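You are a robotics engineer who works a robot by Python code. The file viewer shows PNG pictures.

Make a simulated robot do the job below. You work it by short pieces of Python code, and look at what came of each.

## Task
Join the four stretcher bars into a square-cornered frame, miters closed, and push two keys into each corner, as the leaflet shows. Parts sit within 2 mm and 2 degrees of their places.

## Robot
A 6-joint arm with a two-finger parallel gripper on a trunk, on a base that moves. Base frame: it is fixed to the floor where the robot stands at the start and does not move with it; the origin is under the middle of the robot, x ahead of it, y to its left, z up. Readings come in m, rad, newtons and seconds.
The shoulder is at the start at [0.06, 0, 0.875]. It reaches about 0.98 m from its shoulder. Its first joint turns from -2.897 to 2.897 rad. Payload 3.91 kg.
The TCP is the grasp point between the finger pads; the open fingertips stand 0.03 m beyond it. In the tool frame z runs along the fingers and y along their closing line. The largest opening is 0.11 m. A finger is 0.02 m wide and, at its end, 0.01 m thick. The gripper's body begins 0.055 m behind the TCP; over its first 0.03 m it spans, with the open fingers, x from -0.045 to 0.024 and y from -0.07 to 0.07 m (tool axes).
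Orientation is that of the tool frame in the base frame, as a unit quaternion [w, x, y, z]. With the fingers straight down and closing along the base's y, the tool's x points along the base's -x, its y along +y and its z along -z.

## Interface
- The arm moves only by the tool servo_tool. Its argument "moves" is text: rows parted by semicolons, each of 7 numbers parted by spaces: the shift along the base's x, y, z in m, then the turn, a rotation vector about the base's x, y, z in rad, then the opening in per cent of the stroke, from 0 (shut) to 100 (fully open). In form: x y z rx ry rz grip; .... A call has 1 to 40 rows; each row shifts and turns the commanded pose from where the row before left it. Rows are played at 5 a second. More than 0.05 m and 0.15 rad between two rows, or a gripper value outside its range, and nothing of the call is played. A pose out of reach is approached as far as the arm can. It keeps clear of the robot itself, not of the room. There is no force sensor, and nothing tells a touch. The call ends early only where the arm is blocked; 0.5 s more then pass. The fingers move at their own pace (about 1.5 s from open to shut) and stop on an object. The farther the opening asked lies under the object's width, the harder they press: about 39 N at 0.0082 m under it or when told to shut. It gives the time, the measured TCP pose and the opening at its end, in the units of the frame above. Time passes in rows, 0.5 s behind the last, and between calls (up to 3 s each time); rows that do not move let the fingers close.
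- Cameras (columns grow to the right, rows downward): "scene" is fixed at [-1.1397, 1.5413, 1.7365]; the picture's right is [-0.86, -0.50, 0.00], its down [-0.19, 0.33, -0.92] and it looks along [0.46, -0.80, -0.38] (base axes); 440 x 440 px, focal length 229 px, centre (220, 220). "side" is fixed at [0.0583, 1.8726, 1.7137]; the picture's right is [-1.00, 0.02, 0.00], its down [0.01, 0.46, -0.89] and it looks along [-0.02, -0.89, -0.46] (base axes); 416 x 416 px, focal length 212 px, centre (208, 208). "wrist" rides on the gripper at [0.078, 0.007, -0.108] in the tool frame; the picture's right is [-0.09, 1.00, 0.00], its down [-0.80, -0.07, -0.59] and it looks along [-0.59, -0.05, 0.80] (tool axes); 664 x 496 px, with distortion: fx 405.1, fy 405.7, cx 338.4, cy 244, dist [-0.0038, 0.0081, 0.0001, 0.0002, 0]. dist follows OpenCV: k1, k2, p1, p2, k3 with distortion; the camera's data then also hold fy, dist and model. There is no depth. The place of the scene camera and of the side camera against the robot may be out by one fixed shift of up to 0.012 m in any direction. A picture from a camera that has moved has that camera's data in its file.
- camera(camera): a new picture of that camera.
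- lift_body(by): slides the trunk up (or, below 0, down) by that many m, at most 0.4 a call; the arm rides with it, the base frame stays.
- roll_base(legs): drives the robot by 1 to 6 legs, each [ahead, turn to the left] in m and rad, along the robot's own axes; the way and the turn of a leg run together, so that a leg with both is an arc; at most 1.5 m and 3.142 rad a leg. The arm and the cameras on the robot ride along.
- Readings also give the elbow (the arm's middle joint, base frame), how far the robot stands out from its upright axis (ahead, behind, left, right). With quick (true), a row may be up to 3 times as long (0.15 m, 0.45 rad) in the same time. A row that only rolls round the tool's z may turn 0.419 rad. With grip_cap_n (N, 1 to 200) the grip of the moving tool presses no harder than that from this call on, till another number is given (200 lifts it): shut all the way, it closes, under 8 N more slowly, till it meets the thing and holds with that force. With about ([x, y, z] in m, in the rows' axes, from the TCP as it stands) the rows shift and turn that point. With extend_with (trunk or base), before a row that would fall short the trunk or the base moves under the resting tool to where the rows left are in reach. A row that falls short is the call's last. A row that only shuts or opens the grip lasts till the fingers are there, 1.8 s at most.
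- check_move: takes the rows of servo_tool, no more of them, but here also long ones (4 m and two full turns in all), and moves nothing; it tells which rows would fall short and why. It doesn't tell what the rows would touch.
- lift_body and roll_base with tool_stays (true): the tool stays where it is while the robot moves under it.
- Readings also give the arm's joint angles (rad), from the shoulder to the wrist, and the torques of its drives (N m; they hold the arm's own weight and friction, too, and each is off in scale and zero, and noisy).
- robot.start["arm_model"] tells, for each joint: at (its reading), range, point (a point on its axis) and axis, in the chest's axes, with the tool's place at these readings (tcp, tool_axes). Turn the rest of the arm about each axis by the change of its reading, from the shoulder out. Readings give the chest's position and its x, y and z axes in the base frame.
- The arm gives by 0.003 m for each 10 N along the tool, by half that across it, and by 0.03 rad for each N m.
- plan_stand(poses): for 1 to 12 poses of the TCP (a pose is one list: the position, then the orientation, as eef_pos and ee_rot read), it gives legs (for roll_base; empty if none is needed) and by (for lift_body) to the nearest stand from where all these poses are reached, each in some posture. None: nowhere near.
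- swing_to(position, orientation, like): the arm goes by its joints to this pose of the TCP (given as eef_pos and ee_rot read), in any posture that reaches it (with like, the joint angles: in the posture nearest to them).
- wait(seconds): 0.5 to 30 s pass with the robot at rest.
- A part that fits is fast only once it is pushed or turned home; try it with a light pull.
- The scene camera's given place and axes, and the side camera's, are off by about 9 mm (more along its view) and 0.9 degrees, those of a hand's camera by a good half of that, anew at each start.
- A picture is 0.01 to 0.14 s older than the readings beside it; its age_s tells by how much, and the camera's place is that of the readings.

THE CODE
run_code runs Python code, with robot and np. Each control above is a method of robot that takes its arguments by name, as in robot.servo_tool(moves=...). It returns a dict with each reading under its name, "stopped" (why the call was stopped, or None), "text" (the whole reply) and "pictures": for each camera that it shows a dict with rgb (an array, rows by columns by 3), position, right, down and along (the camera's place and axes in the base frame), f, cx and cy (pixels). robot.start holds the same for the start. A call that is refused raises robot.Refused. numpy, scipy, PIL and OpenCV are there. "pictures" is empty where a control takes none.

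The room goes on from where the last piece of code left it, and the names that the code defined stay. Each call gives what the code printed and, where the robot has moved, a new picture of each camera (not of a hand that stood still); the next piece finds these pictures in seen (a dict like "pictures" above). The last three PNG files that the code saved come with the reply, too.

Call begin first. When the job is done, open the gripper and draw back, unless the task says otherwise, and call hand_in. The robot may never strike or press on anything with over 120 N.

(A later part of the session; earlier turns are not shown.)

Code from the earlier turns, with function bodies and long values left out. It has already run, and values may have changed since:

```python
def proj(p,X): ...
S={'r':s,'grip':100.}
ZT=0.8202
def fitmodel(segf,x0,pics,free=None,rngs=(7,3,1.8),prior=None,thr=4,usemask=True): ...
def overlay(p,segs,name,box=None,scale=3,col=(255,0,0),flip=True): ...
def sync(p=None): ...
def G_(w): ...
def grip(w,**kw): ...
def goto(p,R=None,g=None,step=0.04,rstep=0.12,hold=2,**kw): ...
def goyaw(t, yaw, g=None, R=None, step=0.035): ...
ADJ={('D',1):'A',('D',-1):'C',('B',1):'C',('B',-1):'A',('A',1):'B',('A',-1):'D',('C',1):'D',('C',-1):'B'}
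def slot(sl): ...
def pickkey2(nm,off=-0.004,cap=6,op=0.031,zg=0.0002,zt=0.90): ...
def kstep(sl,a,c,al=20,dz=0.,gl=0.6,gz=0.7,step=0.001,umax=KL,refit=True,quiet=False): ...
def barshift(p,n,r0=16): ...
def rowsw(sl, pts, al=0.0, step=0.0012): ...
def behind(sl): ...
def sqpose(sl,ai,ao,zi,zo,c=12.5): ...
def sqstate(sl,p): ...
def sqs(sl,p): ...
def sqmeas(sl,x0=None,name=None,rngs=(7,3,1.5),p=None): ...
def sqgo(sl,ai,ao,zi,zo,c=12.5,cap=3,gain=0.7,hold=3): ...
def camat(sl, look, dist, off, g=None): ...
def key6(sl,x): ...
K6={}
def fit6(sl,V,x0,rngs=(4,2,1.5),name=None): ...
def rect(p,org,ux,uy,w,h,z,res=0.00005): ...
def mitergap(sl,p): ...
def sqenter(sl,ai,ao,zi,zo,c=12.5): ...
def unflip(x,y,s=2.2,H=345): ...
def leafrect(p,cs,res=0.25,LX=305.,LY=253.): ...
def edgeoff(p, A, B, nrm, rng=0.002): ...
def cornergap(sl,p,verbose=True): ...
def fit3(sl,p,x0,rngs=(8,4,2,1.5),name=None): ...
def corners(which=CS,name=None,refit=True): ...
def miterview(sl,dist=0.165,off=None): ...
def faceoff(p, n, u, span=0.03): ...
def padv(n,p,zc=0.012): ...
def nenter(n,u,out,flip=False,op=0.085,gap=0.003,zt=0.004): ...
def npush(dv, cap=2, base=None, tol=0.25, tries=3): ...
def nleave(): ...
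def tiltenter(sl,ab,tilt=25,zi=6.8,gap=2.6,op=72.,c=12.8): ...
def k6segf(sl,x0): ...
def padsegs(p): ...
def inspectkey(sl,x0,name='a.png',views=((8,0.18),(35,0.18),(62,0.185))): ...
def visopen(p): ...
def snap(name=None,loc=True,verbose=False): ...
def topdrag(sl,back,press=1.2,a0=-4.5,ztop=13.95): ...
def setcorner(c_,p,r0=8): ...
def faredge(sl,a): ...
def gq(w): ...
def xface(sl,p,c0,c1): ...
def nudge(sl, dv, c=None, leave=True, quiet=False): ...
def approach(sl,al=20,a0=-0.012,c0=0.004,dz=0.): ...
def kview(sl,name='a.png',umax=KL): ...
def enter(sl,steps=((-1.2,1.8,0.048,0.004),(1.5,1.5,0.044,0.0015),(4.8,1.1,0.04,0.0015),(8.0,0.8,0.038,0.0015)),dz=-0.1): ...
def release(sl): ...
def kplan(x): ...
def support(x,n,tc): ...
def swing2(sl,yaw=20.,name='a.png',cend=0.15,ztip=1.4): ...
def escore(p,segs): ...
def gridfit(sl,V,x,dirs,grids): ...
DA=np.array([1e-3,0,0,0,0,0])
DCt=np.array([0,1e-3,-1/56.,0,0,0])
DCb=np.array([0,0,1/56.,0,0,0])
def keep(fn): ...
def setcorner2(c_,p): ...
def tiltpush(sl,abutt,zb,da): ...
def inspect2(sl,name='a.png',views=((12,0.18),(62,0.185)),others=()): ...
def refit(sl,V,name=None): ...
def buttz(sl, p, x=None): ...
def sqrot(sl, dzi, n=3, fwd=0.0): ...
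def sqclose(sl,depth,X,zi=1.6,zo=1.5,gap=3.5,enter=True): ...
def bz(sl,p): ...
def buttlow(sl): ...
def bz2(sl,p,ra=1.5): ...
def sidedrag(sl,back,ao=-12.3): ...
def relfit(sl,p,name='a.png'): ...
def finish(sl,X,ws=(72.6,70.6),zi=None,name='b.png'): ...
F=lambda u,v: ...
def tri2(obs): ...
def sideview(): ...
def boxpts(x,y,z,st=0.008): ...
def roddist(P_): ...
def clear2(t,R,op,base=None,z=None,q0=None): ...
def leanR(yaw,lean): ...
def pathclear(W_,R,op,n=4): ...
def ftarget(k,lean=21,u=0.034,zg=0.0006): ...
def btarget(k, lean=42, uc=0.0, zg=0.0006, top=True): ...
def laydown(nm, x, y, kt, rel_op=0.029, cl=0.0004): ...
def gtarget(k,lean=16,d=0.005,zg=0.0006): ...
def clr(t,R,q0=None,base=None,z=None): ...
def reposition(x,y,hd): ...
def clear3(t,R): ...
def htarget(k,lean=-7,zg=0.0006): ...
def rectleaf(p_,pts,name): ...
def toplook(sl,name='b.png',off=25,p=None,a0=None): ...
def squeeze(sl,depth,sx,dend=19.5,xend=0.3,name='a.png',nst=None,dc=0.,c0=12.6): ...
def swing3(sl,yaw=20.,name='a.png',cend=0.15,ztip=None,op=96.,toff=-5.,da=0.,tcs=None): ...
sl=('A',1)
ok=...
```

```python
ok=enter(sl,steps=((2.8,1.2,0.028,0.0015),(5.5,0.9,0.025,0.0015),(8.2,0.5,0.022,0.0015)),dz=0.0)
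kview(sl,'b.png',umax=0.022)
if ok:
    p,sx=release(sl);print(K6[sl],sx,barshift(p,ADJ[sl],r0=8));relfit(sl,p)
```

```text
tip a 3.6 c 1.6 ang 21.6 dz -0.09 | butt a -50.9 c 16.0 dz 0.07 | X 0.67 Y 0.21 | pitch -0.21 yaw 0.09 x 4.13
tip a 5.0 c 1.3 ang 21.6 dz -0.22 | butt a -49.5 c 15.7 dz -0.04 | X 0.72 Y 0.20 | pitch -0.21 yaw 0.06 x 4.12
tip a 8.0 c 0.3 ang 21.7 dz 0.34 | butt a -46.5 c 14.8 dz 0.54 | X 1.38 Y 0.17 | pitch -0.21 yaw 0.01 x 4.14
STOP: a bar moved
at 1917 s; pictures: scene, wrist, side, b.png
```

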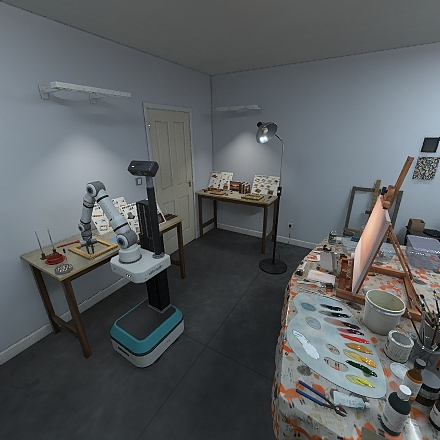

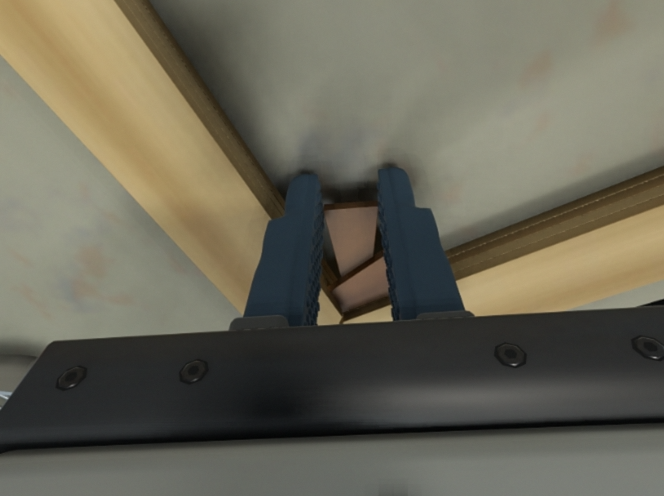

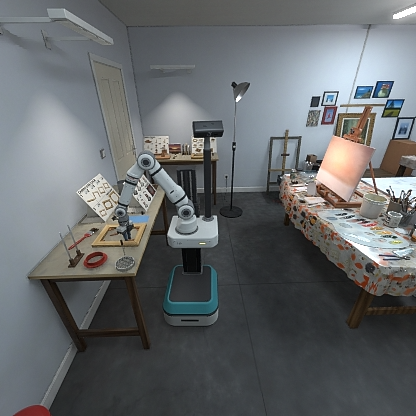

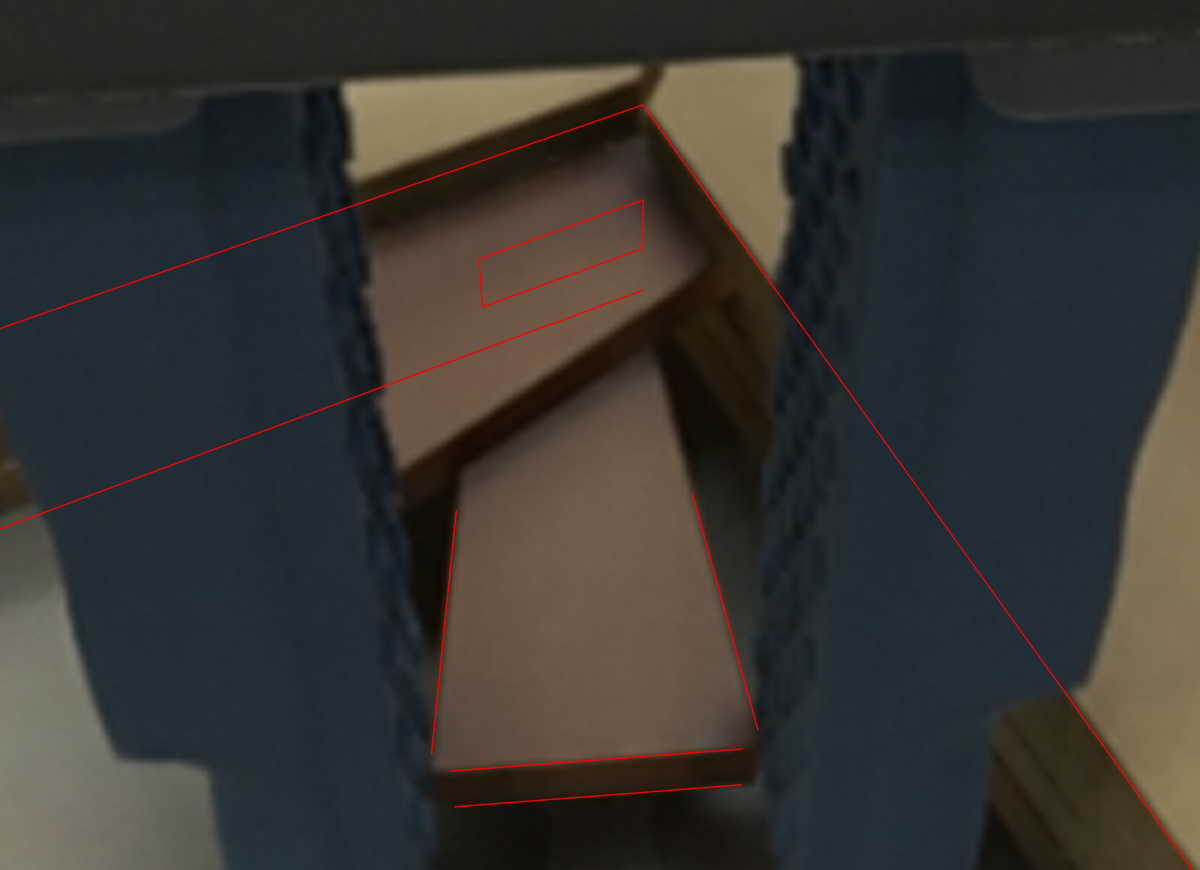

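```python
p,sx=release(sl);print(K6[sl],sx,barshift(p,ADJ[sl],r0=8));relfit(sl,p)
swing3(sl,op=109.,toff=-1.,da=1.0,name='c.png')
p,sx,sy=toplook(sl)
```

```text
[ 0.008   0.0003  0.3789  0.0918 -0.0006  0.    ] 1.3797704897404108 0.0837016043577013
  released: a 8.32 c 0.25 ang 22.29 droop 5.3 109 0.17
  swung: travel 17.7 op 73.5/73.4 ztip 1.7 X 2.44->2.53 Y 0.03->0.17 12
  ('A', 1) depth 7.98 (a 10.50) c 0.08 ang 6.66 | near butt a -45.89 c -0.03 | X 2.51 Y 0.24 113 0.18 56
at 1933 s; pictures: scene, wrist, side, a.png, c.png, b.png
```

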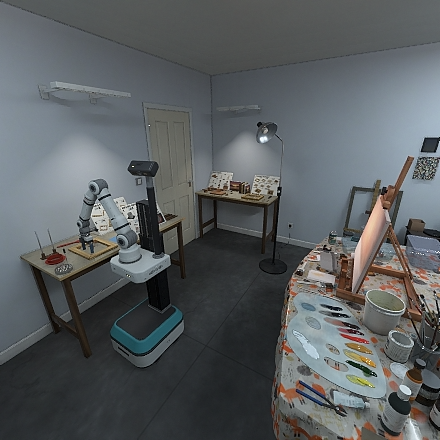

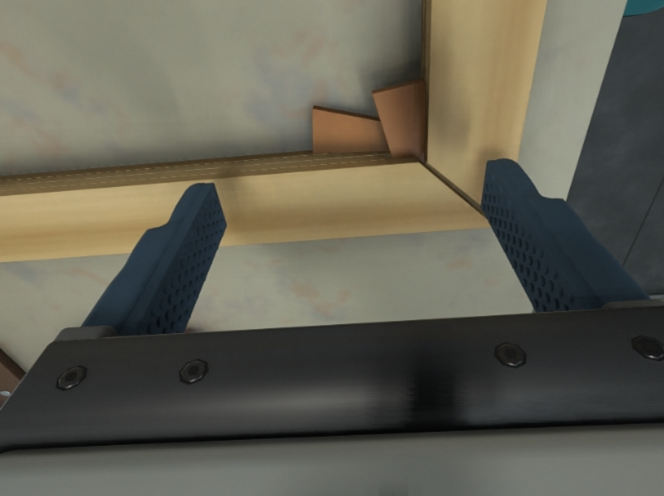

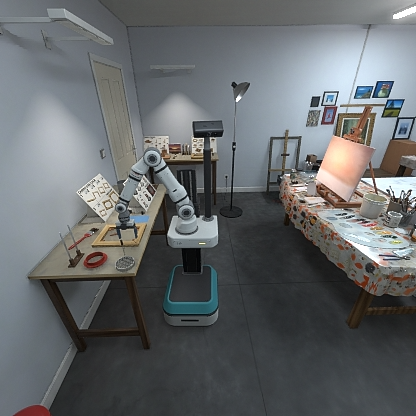

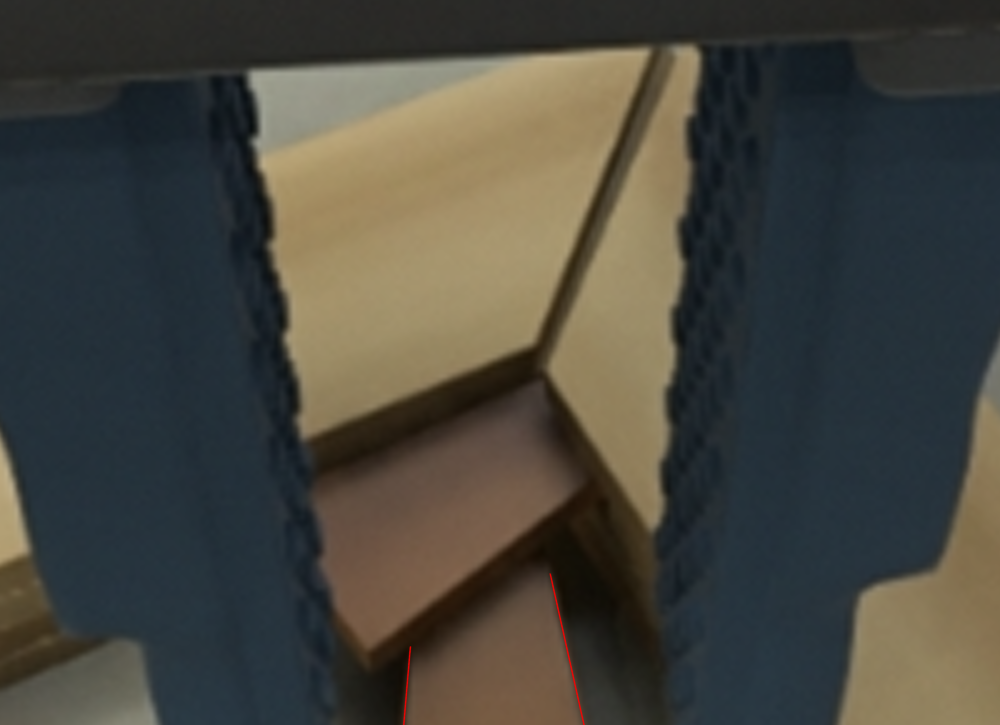

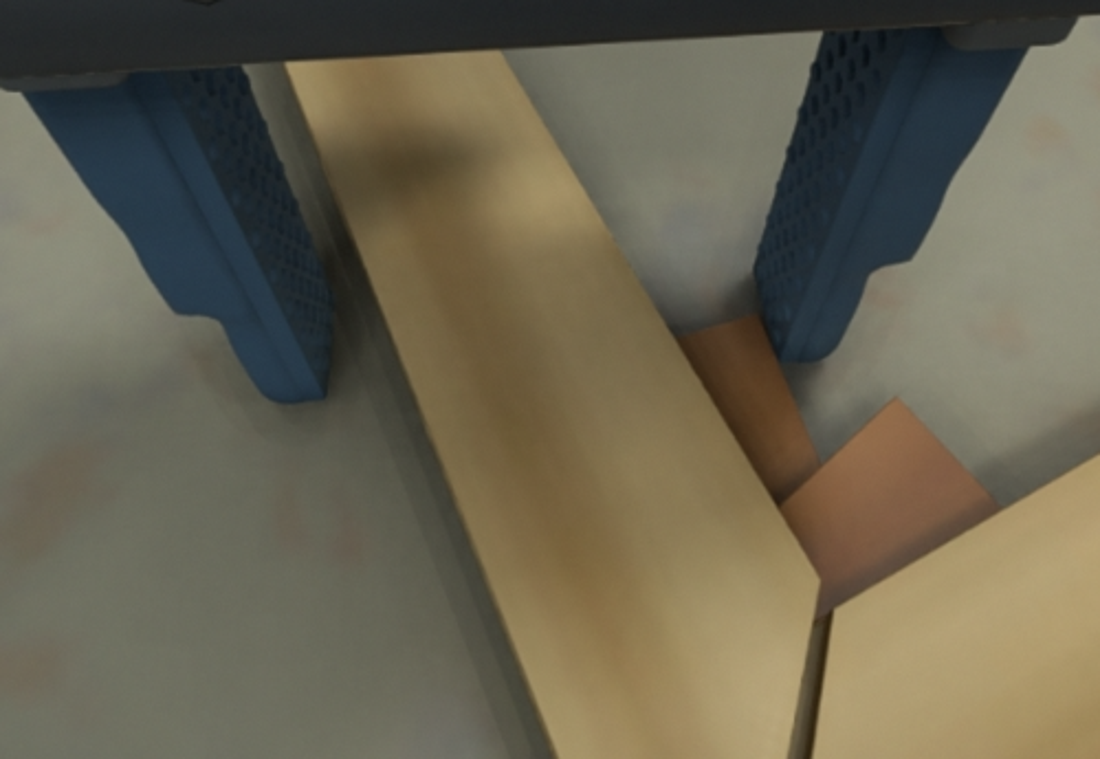

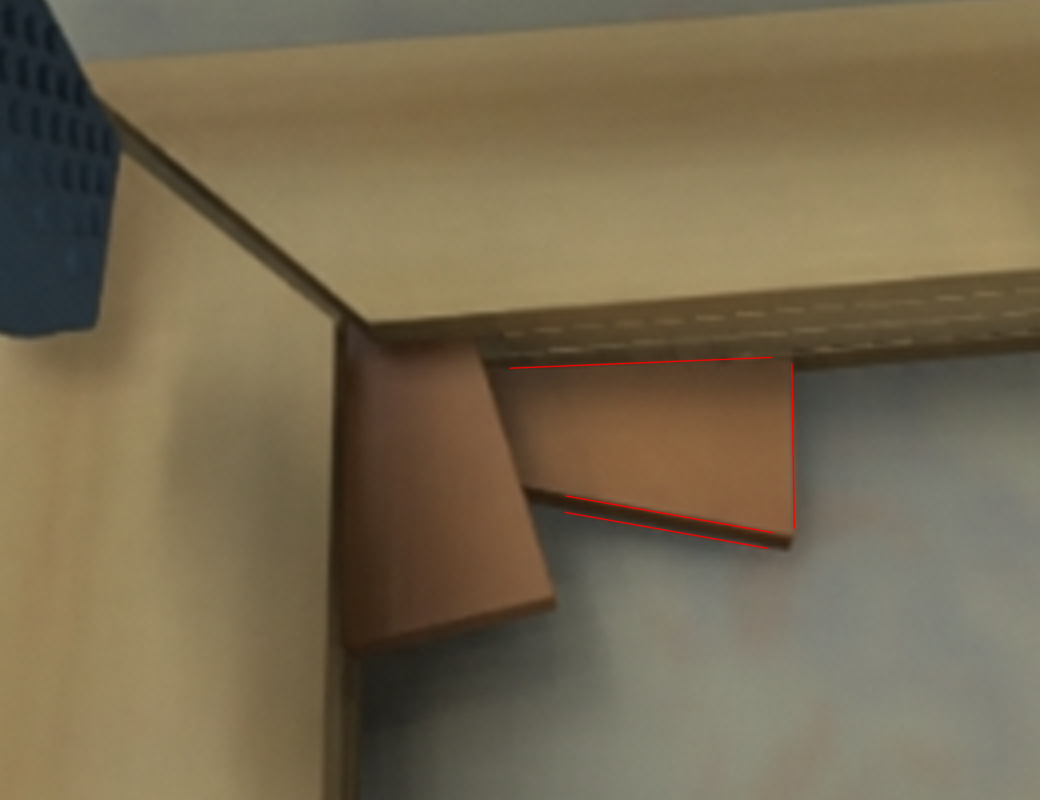

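```python
sync()
squeeze(sl,8.0,sx,dend=20,xend=0.0,dc=0.0,nst=3)
p,sx,sy=toplook(sl)
```

```text
inner a -46.8 c 12.0 z 0.7 | outer a 41.5 c 12.5 z 5.3 | op 88.4 X 2.17
   inner a -44.0 c 12.5 z 4.4 | outer a 39.2 c 13.0 z 6.7 | op 83.2 X 0.60
   inner a -38.9 c 12.5 z 4.2 | outer a 38.8 c 12.9 z 5.7 | op 77.7 X 0.70
   inner a -35.0 c 11.2 z 5.5 | outer a 39.3 c 11.6 z 5.5 | op 74.3 X 0.58
  ('A', 1) depth 21.26 (a 21.67) c 1.06 ang 5.34 | near butt a -34.70 c -0.35 | X 0.41 Y 0.29 70 0.14 59
at 1947 s; pictures: scene, wrist, side, a.png, b.png
```

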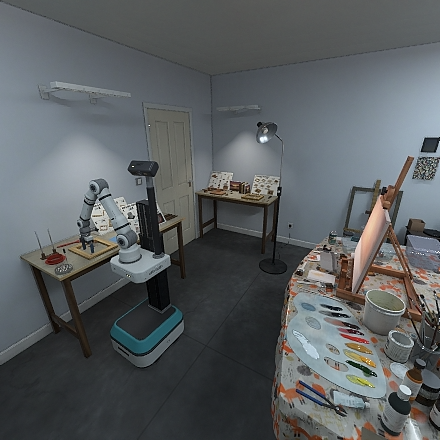

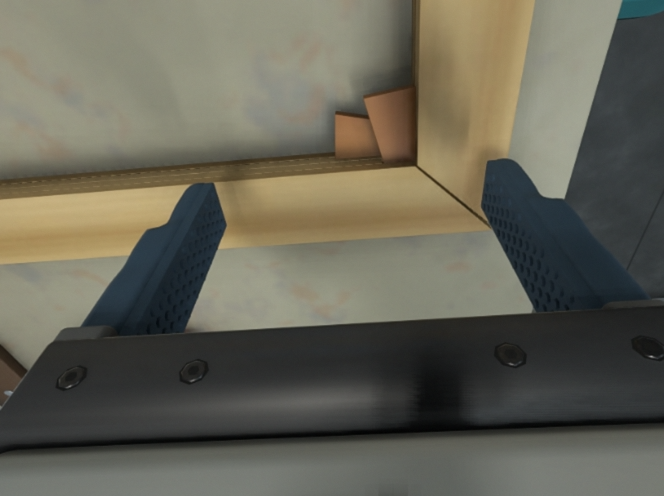

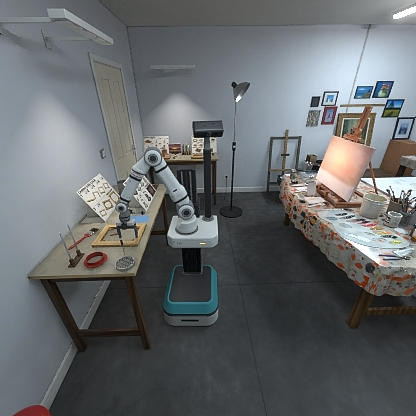

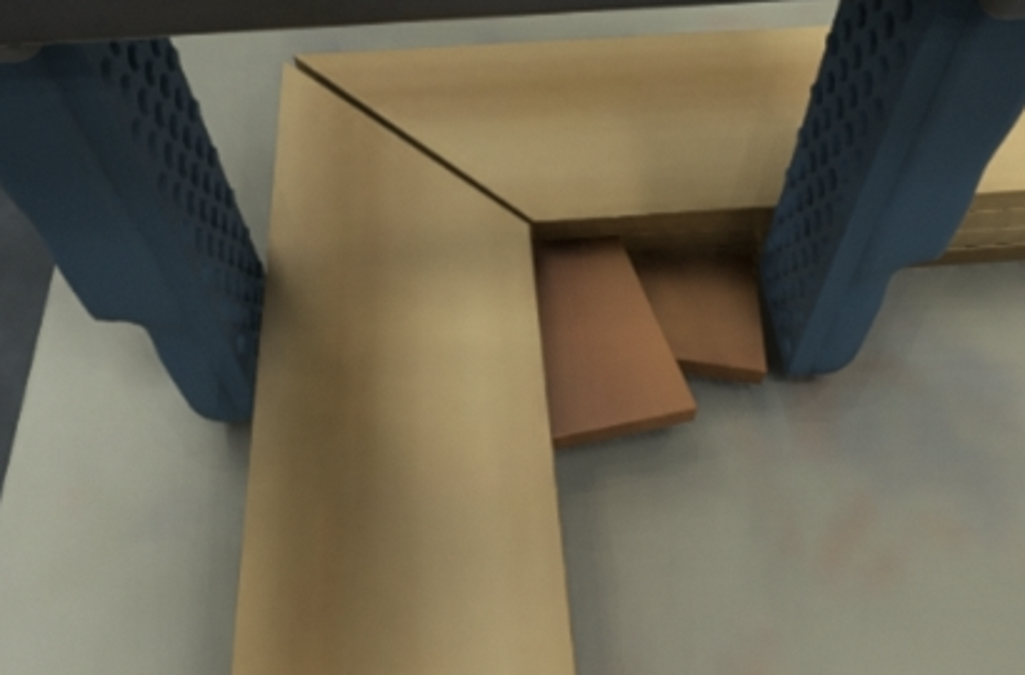

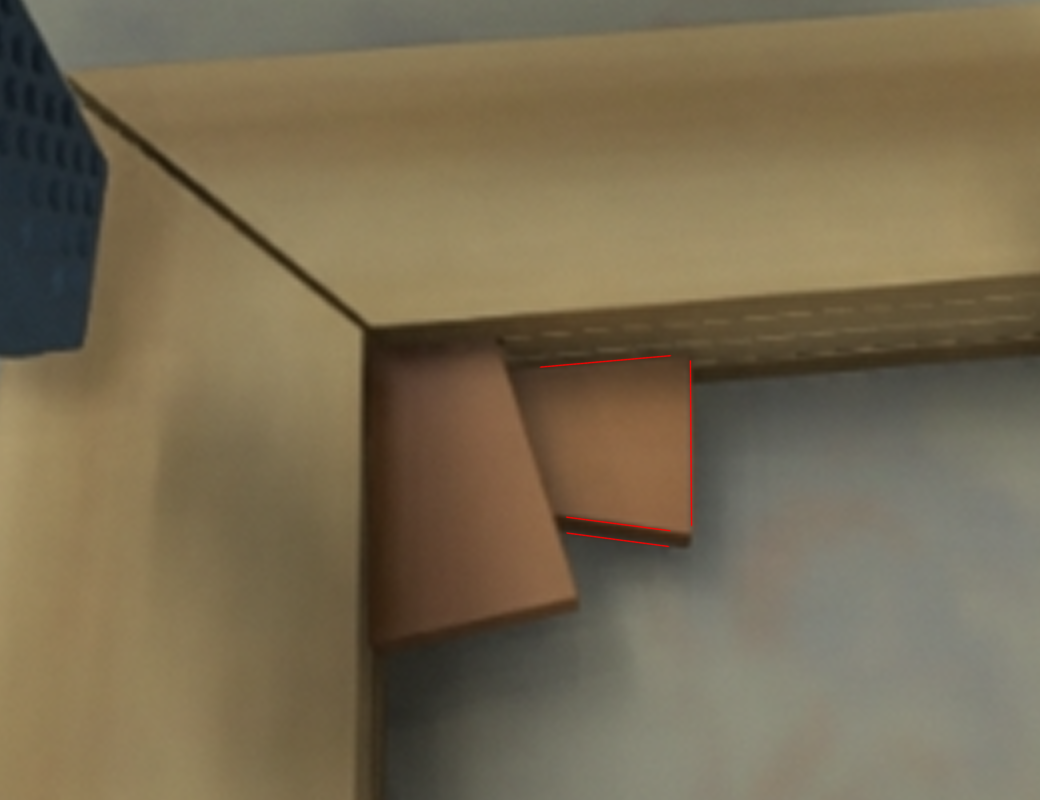

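```python
finish(sl,-0.2)
V=inspect2(sl,views=((14,0.18),(62,0.185)))
```

```text
open  inner a -39.4 c 12.3 z 1.1 | outer a 45.3 c 12.8 z 1.5 | op 84.7
  shut  inner a -33.3 c 12.4 z 0.7 | outer a 39.2 c 12.8 z 1.0 | op 72.5 X 0.99 Y 0.42
  shut  inner a -32.5 c 12.3 z 0.2 | outer a 38.1 c 12.7 z 0.5 | op 70.6 X 0.11 Y 0.37
('A', 1) X in/out 0.32 0.42  Y in/out 0.20 -0.05 line [-0.02  0.05  0.18] gap [0.94 0.87 1.08] => A out by 0.58, B out by 0.78
  X [0.3, 0.36] Y [0.1, 0.33] [36, 17]
('A', 1) tip a 24.33 c 0.00 ang 7.42 droop 1.36 dz -0.79 roll 0.48 | near butt a -32.06 c 0.64 93 0.13 sd [ 0.11  0.33  7.01 13.57  0.33  4.37]
at 1962 s; pictures: scene, wrist, side, b.png, a.png
```

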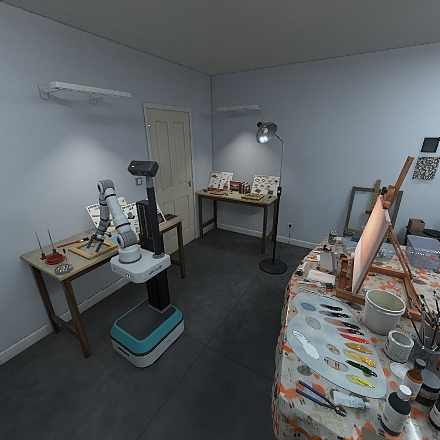

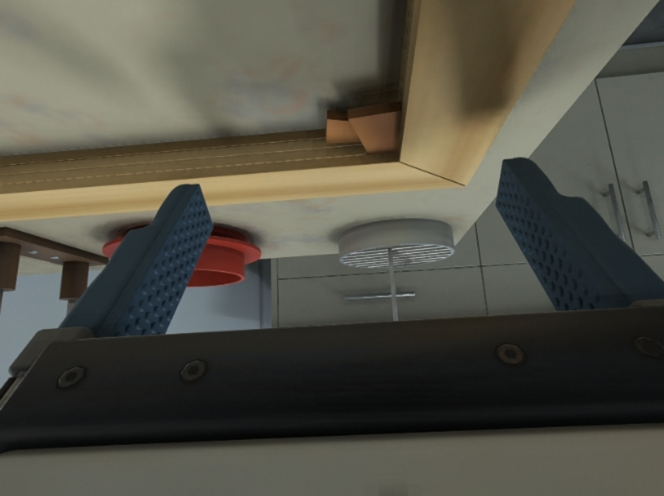

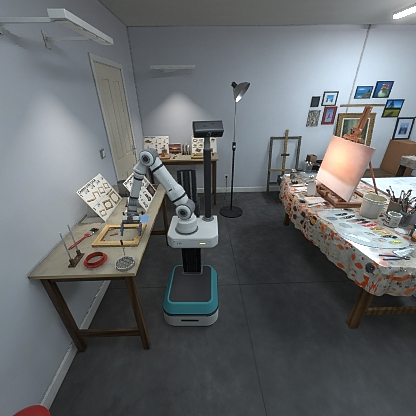

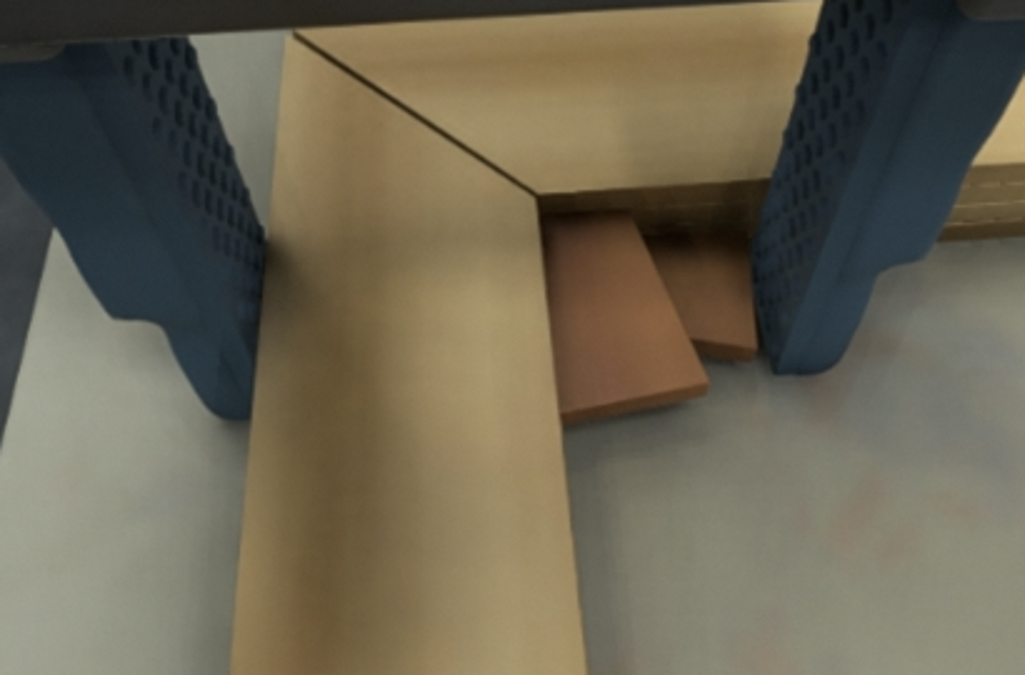

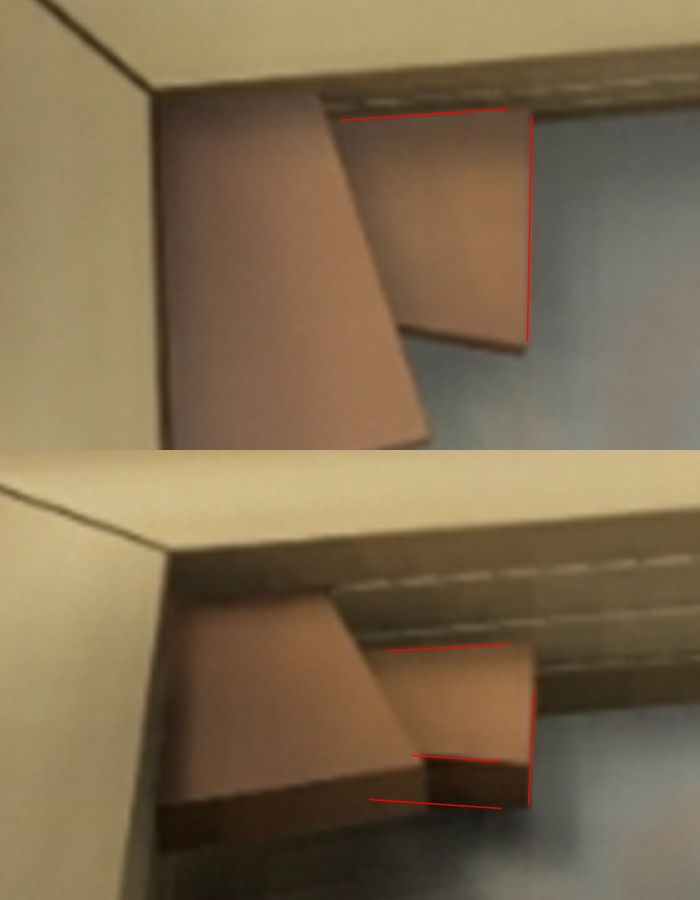

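```python
goto([S['cp'][0],S['cp'][1],0.91],step=0.012,hold=0);sync()
p=pickkey2('g',zg=0.0005)
sl=('C',-1)
p=approach(sl,al=21.5,a0=-0.012,c0=0.004,dz=1.2)
kstep(sl,-8,2.8,dz=0.3)
grip(0,grip_cap_n=2)
kstep(sl,-4.8,2.0,dz=0.0)
for i in range(4):
    v,sx,sy=kstep(sl,-3.9,1.8,dz=-0.1,gz=0.6)
    if abs(v[3]+0.1)<0.25: break
kview(sl)
```

```text
pre [  4.05   1.56 -27.88][-0.03 -0.22 -0.23] free [  4.06   1.56 -27.88][-0.04 -0.53 -0.23] z 0.31 75 0.14
held [  4.18   0.28 -27.49][ 1.53 -0.38 -0.23] 73 0.14 0.0199
tip a -11.9 c 5.0 ang 21.9 dz 1.20 | butt a -66.3 c 19.6 dz 1.38 | X 0.30 Y 0.27 pitch -0.26 46 q7 -0.234
tip a -8.9 c 3.3 ang 21.9 dz 0.32 | butt a -63.4 c 18.0 dz 0.36 | X 0.30 Y 0.29 | pitch -0.08 yaw 1.59 x 4.18
tip a -4.6 c 2.7 ang 21.6 dz -0.61 | butt a -59.1 c 17.2 dz -0.37 | X 0.35 Y 0.15 | pitch -0.41 yaw 1.58 x 4.21
tip a -4.5 c 2.7 ang 21.6 dz 0.14 | butt a -59.1 c 17.1 dz 0.43 | X 0.25 Y 0.23 | pitch -0.38 yaw 1.53 x 4.20
at 1980 s; pictures: scene, wrist, side, a.png
```

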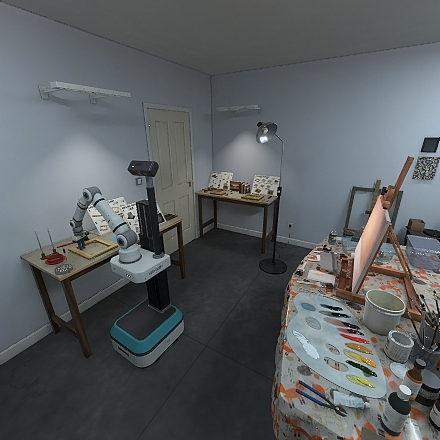

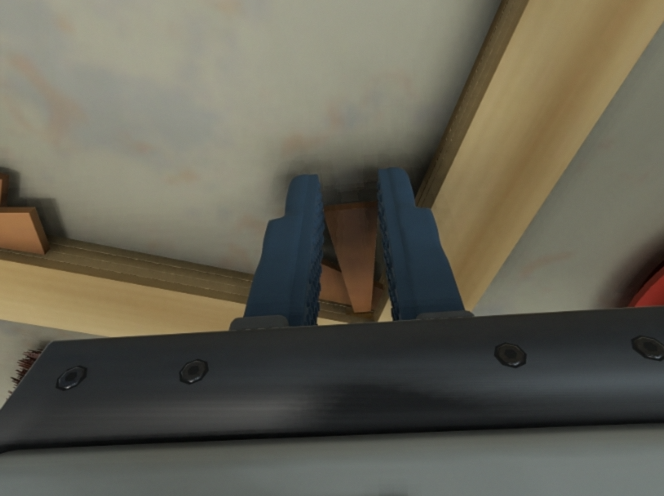

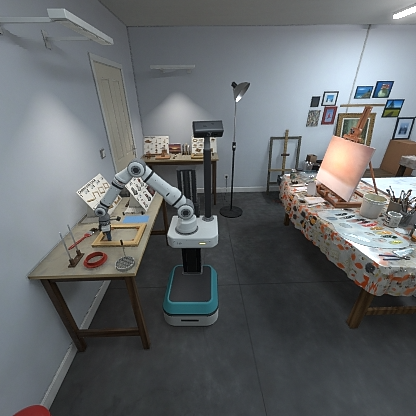

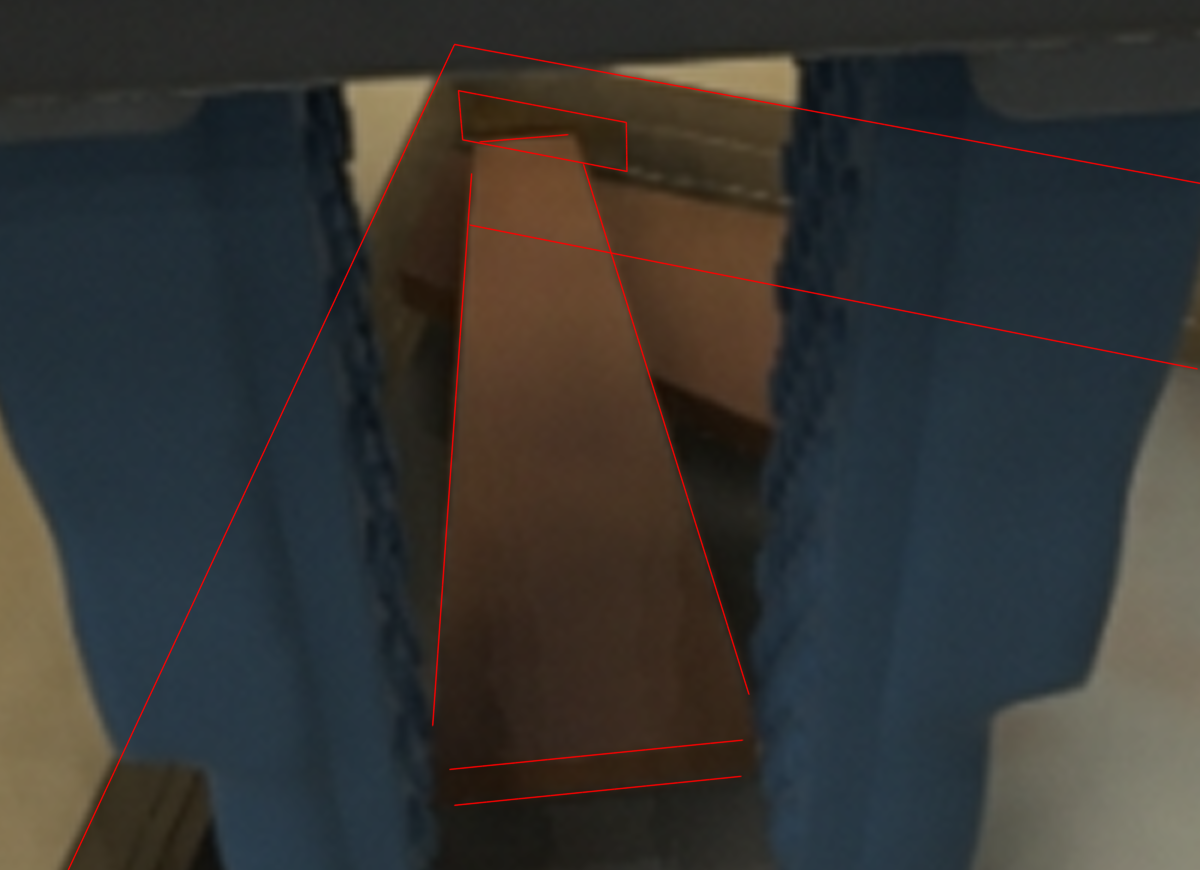

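```python
ok=enter(sl,steps=((-1.8,1.6,0.048,0.004),(1.5,1.2,0.044,0.0015),(4.8,0.8,0.04,0.0015),(7.8,0.4,0.038,0.0015)),dz=-0.1)
kview(sl,'b.png',umax=0.038)
if ok:
    p,sx=release(sl);K6[sl][3]=0.055;print(K6[sl],sx,barshift(p,ADJ[sl],r0=8));relfit(sl,p)
```

```text
tip a -0.9 c 1.9 ang 21.6 dz 0.22 | butt a -55.4 c 16.3 dz 0.46 | X 0.31 Y 0.13 | pitch -0.38 yaw 1.57 x 4.23
tip a 1.4 c 1.7 ang 21.6 dz 0.14 | butt a -53.1 c 16.1 dz 0.38 | X 0.31 Y 0.18 | pitch -0.38 yaw 1.51 x 4.23
tip a 5.2 c 0.8 ang 21.5 dz -0.30 | butt a -49.3 c 15.1 dz -0.04 | X 0.28 Y 0.08 | pitch -0.38 yaw 1.42 x 4.24
tip a 6.8 c 1.0 ang 21.5 dz -0.45 | butt a -47.8 c 15.3 dz -0.17 | X 0.25 Y 0.15 | pitch -0.38 yaw 1.41 x 4.22
[ 0.0068  0.001   0.3747  0.055  -0.0006  0.    ] 0.2510481705015808 2.513872318544137
  released: a 5.54 c -1.96 ang 23.31 droop 3.2 141 0.28
at 1990 s; pictures: scene, wrist, side, b.png, a.png
```

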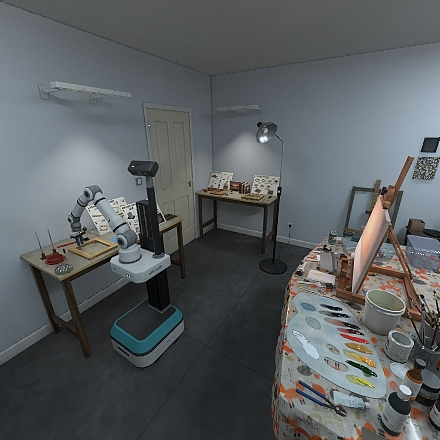

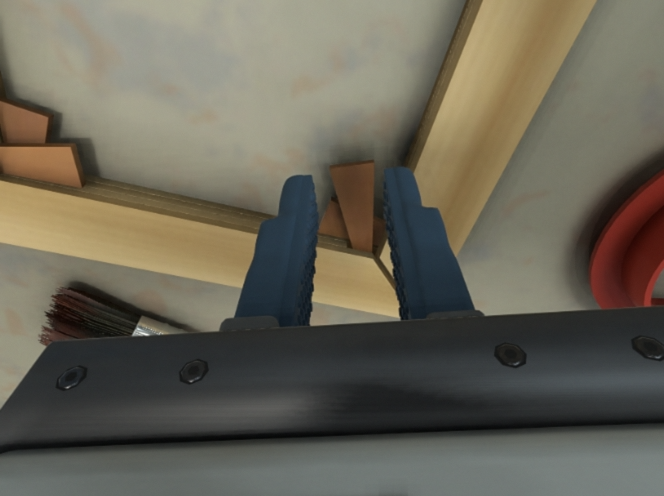

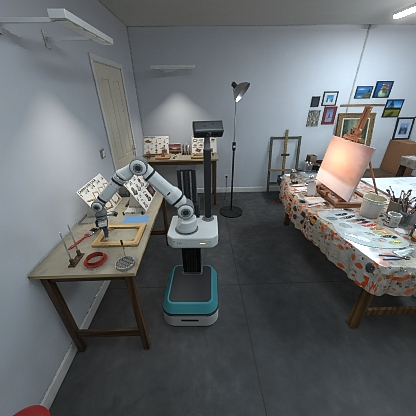

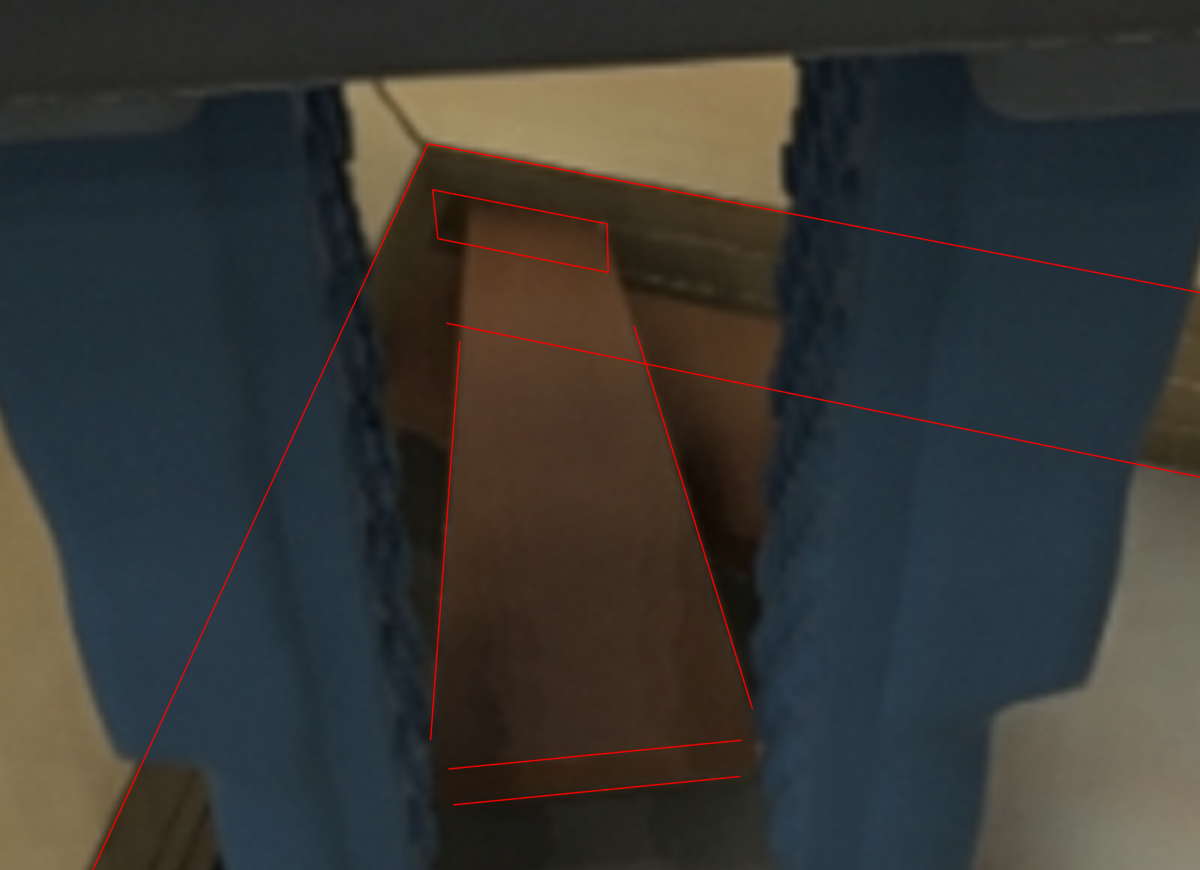

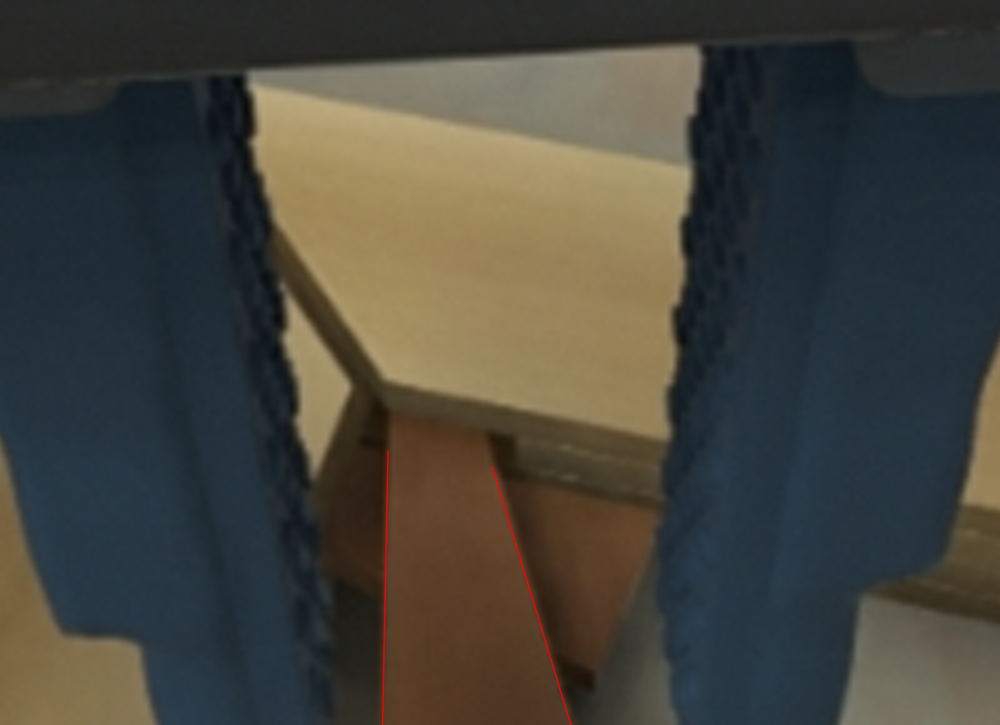

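```python
p=nudge(('B',1),-2.1)
O,e1,e2,zc=slot(sl);t,R=camat(sl,np.r_[O-0.02*e1+0.01*e2,ZT+0.01],0.185,25);goto([S['cp'][0],S['cp'][1],max(S['cp'][2],0.89)],hold=0)
goyaw(t,np.arctan2(-e2[1],-e2[0]),g=G_(0.098),R=R);p=snap();print('X %.2f Y %.2f'%(barshift(p,sl[0],r0=12),barshift(p,ADJ[sl],r0=8)))
x=K6[sl].copy();x=gridfit(sl,[p],x,[DCt,DCb],[np.arange(-1,4,0.4),np.arange(-4,4,0.4)]);x=gridfit(sl,[p],x,[DA],[np.arange(-3,3.1,0.25)]);K6[sl]=x
x,i=fitmodel(k6segf(sl,x),x,[p],free=[0,1,2],rngs=(2,1.5),prior=[0.002,0.002,0.05,0.06,0.001,0.03]);K6[sl]=x;print(x[:2]*1e3,np.degrees(x[2]),i)
u=proj(p,np.r_[O-0.015*e1+0.01*e2,ZT+0.012])[0];overlay(p,k6segf(sl,x)(x,p),'b.png',box=(max(0,int(u[0]-130)),max(0,int(u[1]-90)),int(u[0]+130),int(u[1]+110)),scale=4)
```

```text
nudge ('B', 1) want -1.80 at the finger, moved -2.01; op 87.4/86.9 20
X 0.37 Y 1.20
[ 6.934  -1.0645] 23.32985571073487 {'n': 137, 'med': 0.07, 'sd': array([0.05, 0.06, 1.55])}
at 1998 s; pictures: scene, wrist, side, b.png
```

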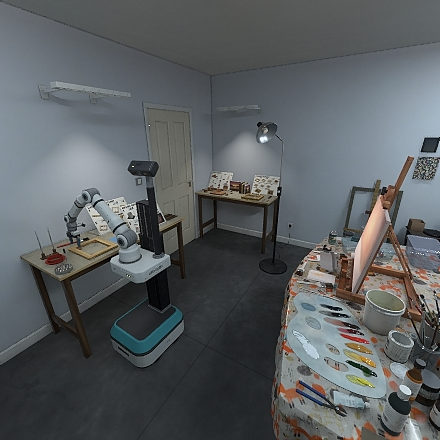

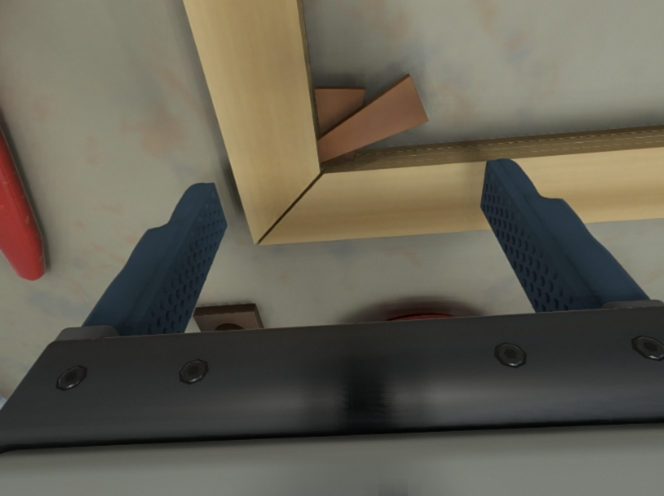

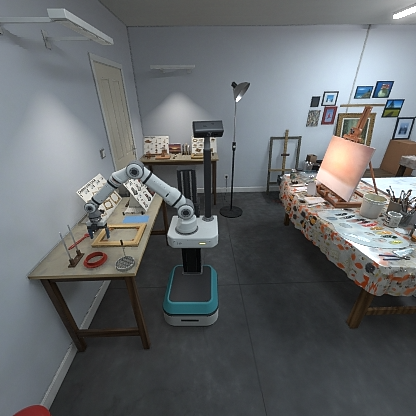

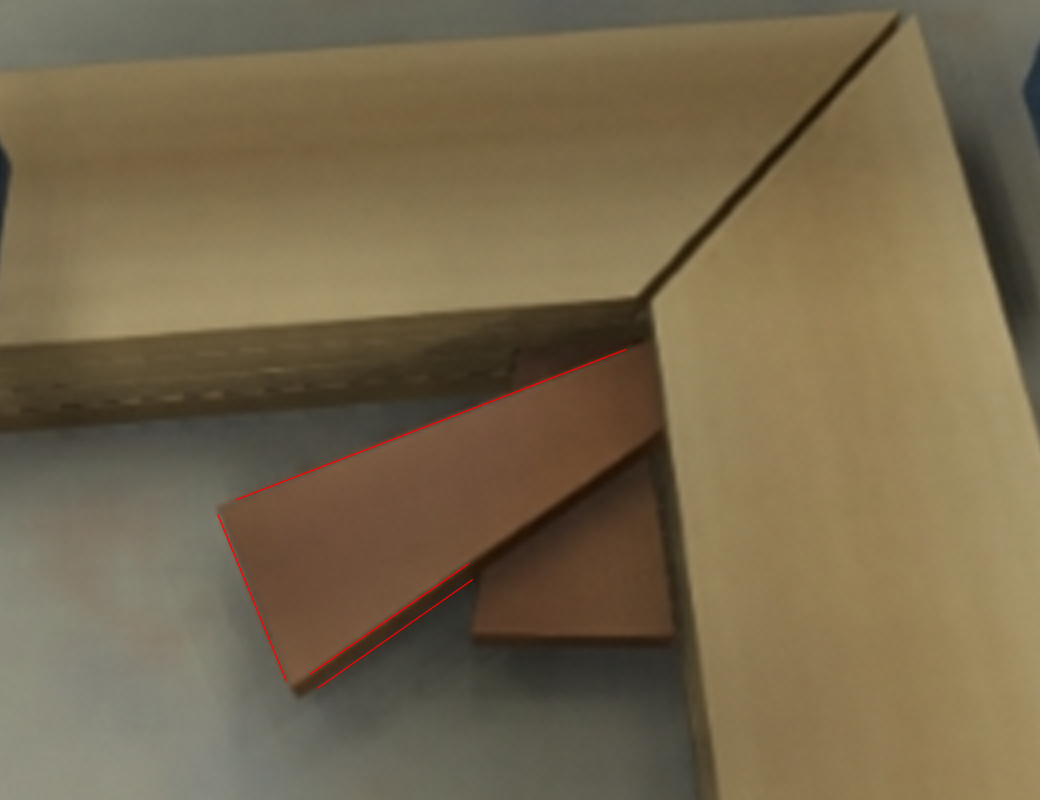

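```python
swing3(sl,op=109.,toff=-1.,da=1.0,ztip=3.0,name='c.png',cend=0.3)
p,sx,sy=toplook(sl)
```

```text
swung: travel 18.4 op 71.5/70.6 ztip 3.1 X 0.54->0.40 Y 0.93->1.45 32
  ('C', -1) depth 8.11 (a 8.44) c 0.92 ang 4.06 | near butt a -47.89 c -1.74 | X 0.33 Y 1.67 179 0.14 36
at 2009 s; pictures: scene, wrist, side, c.png, b.png
```

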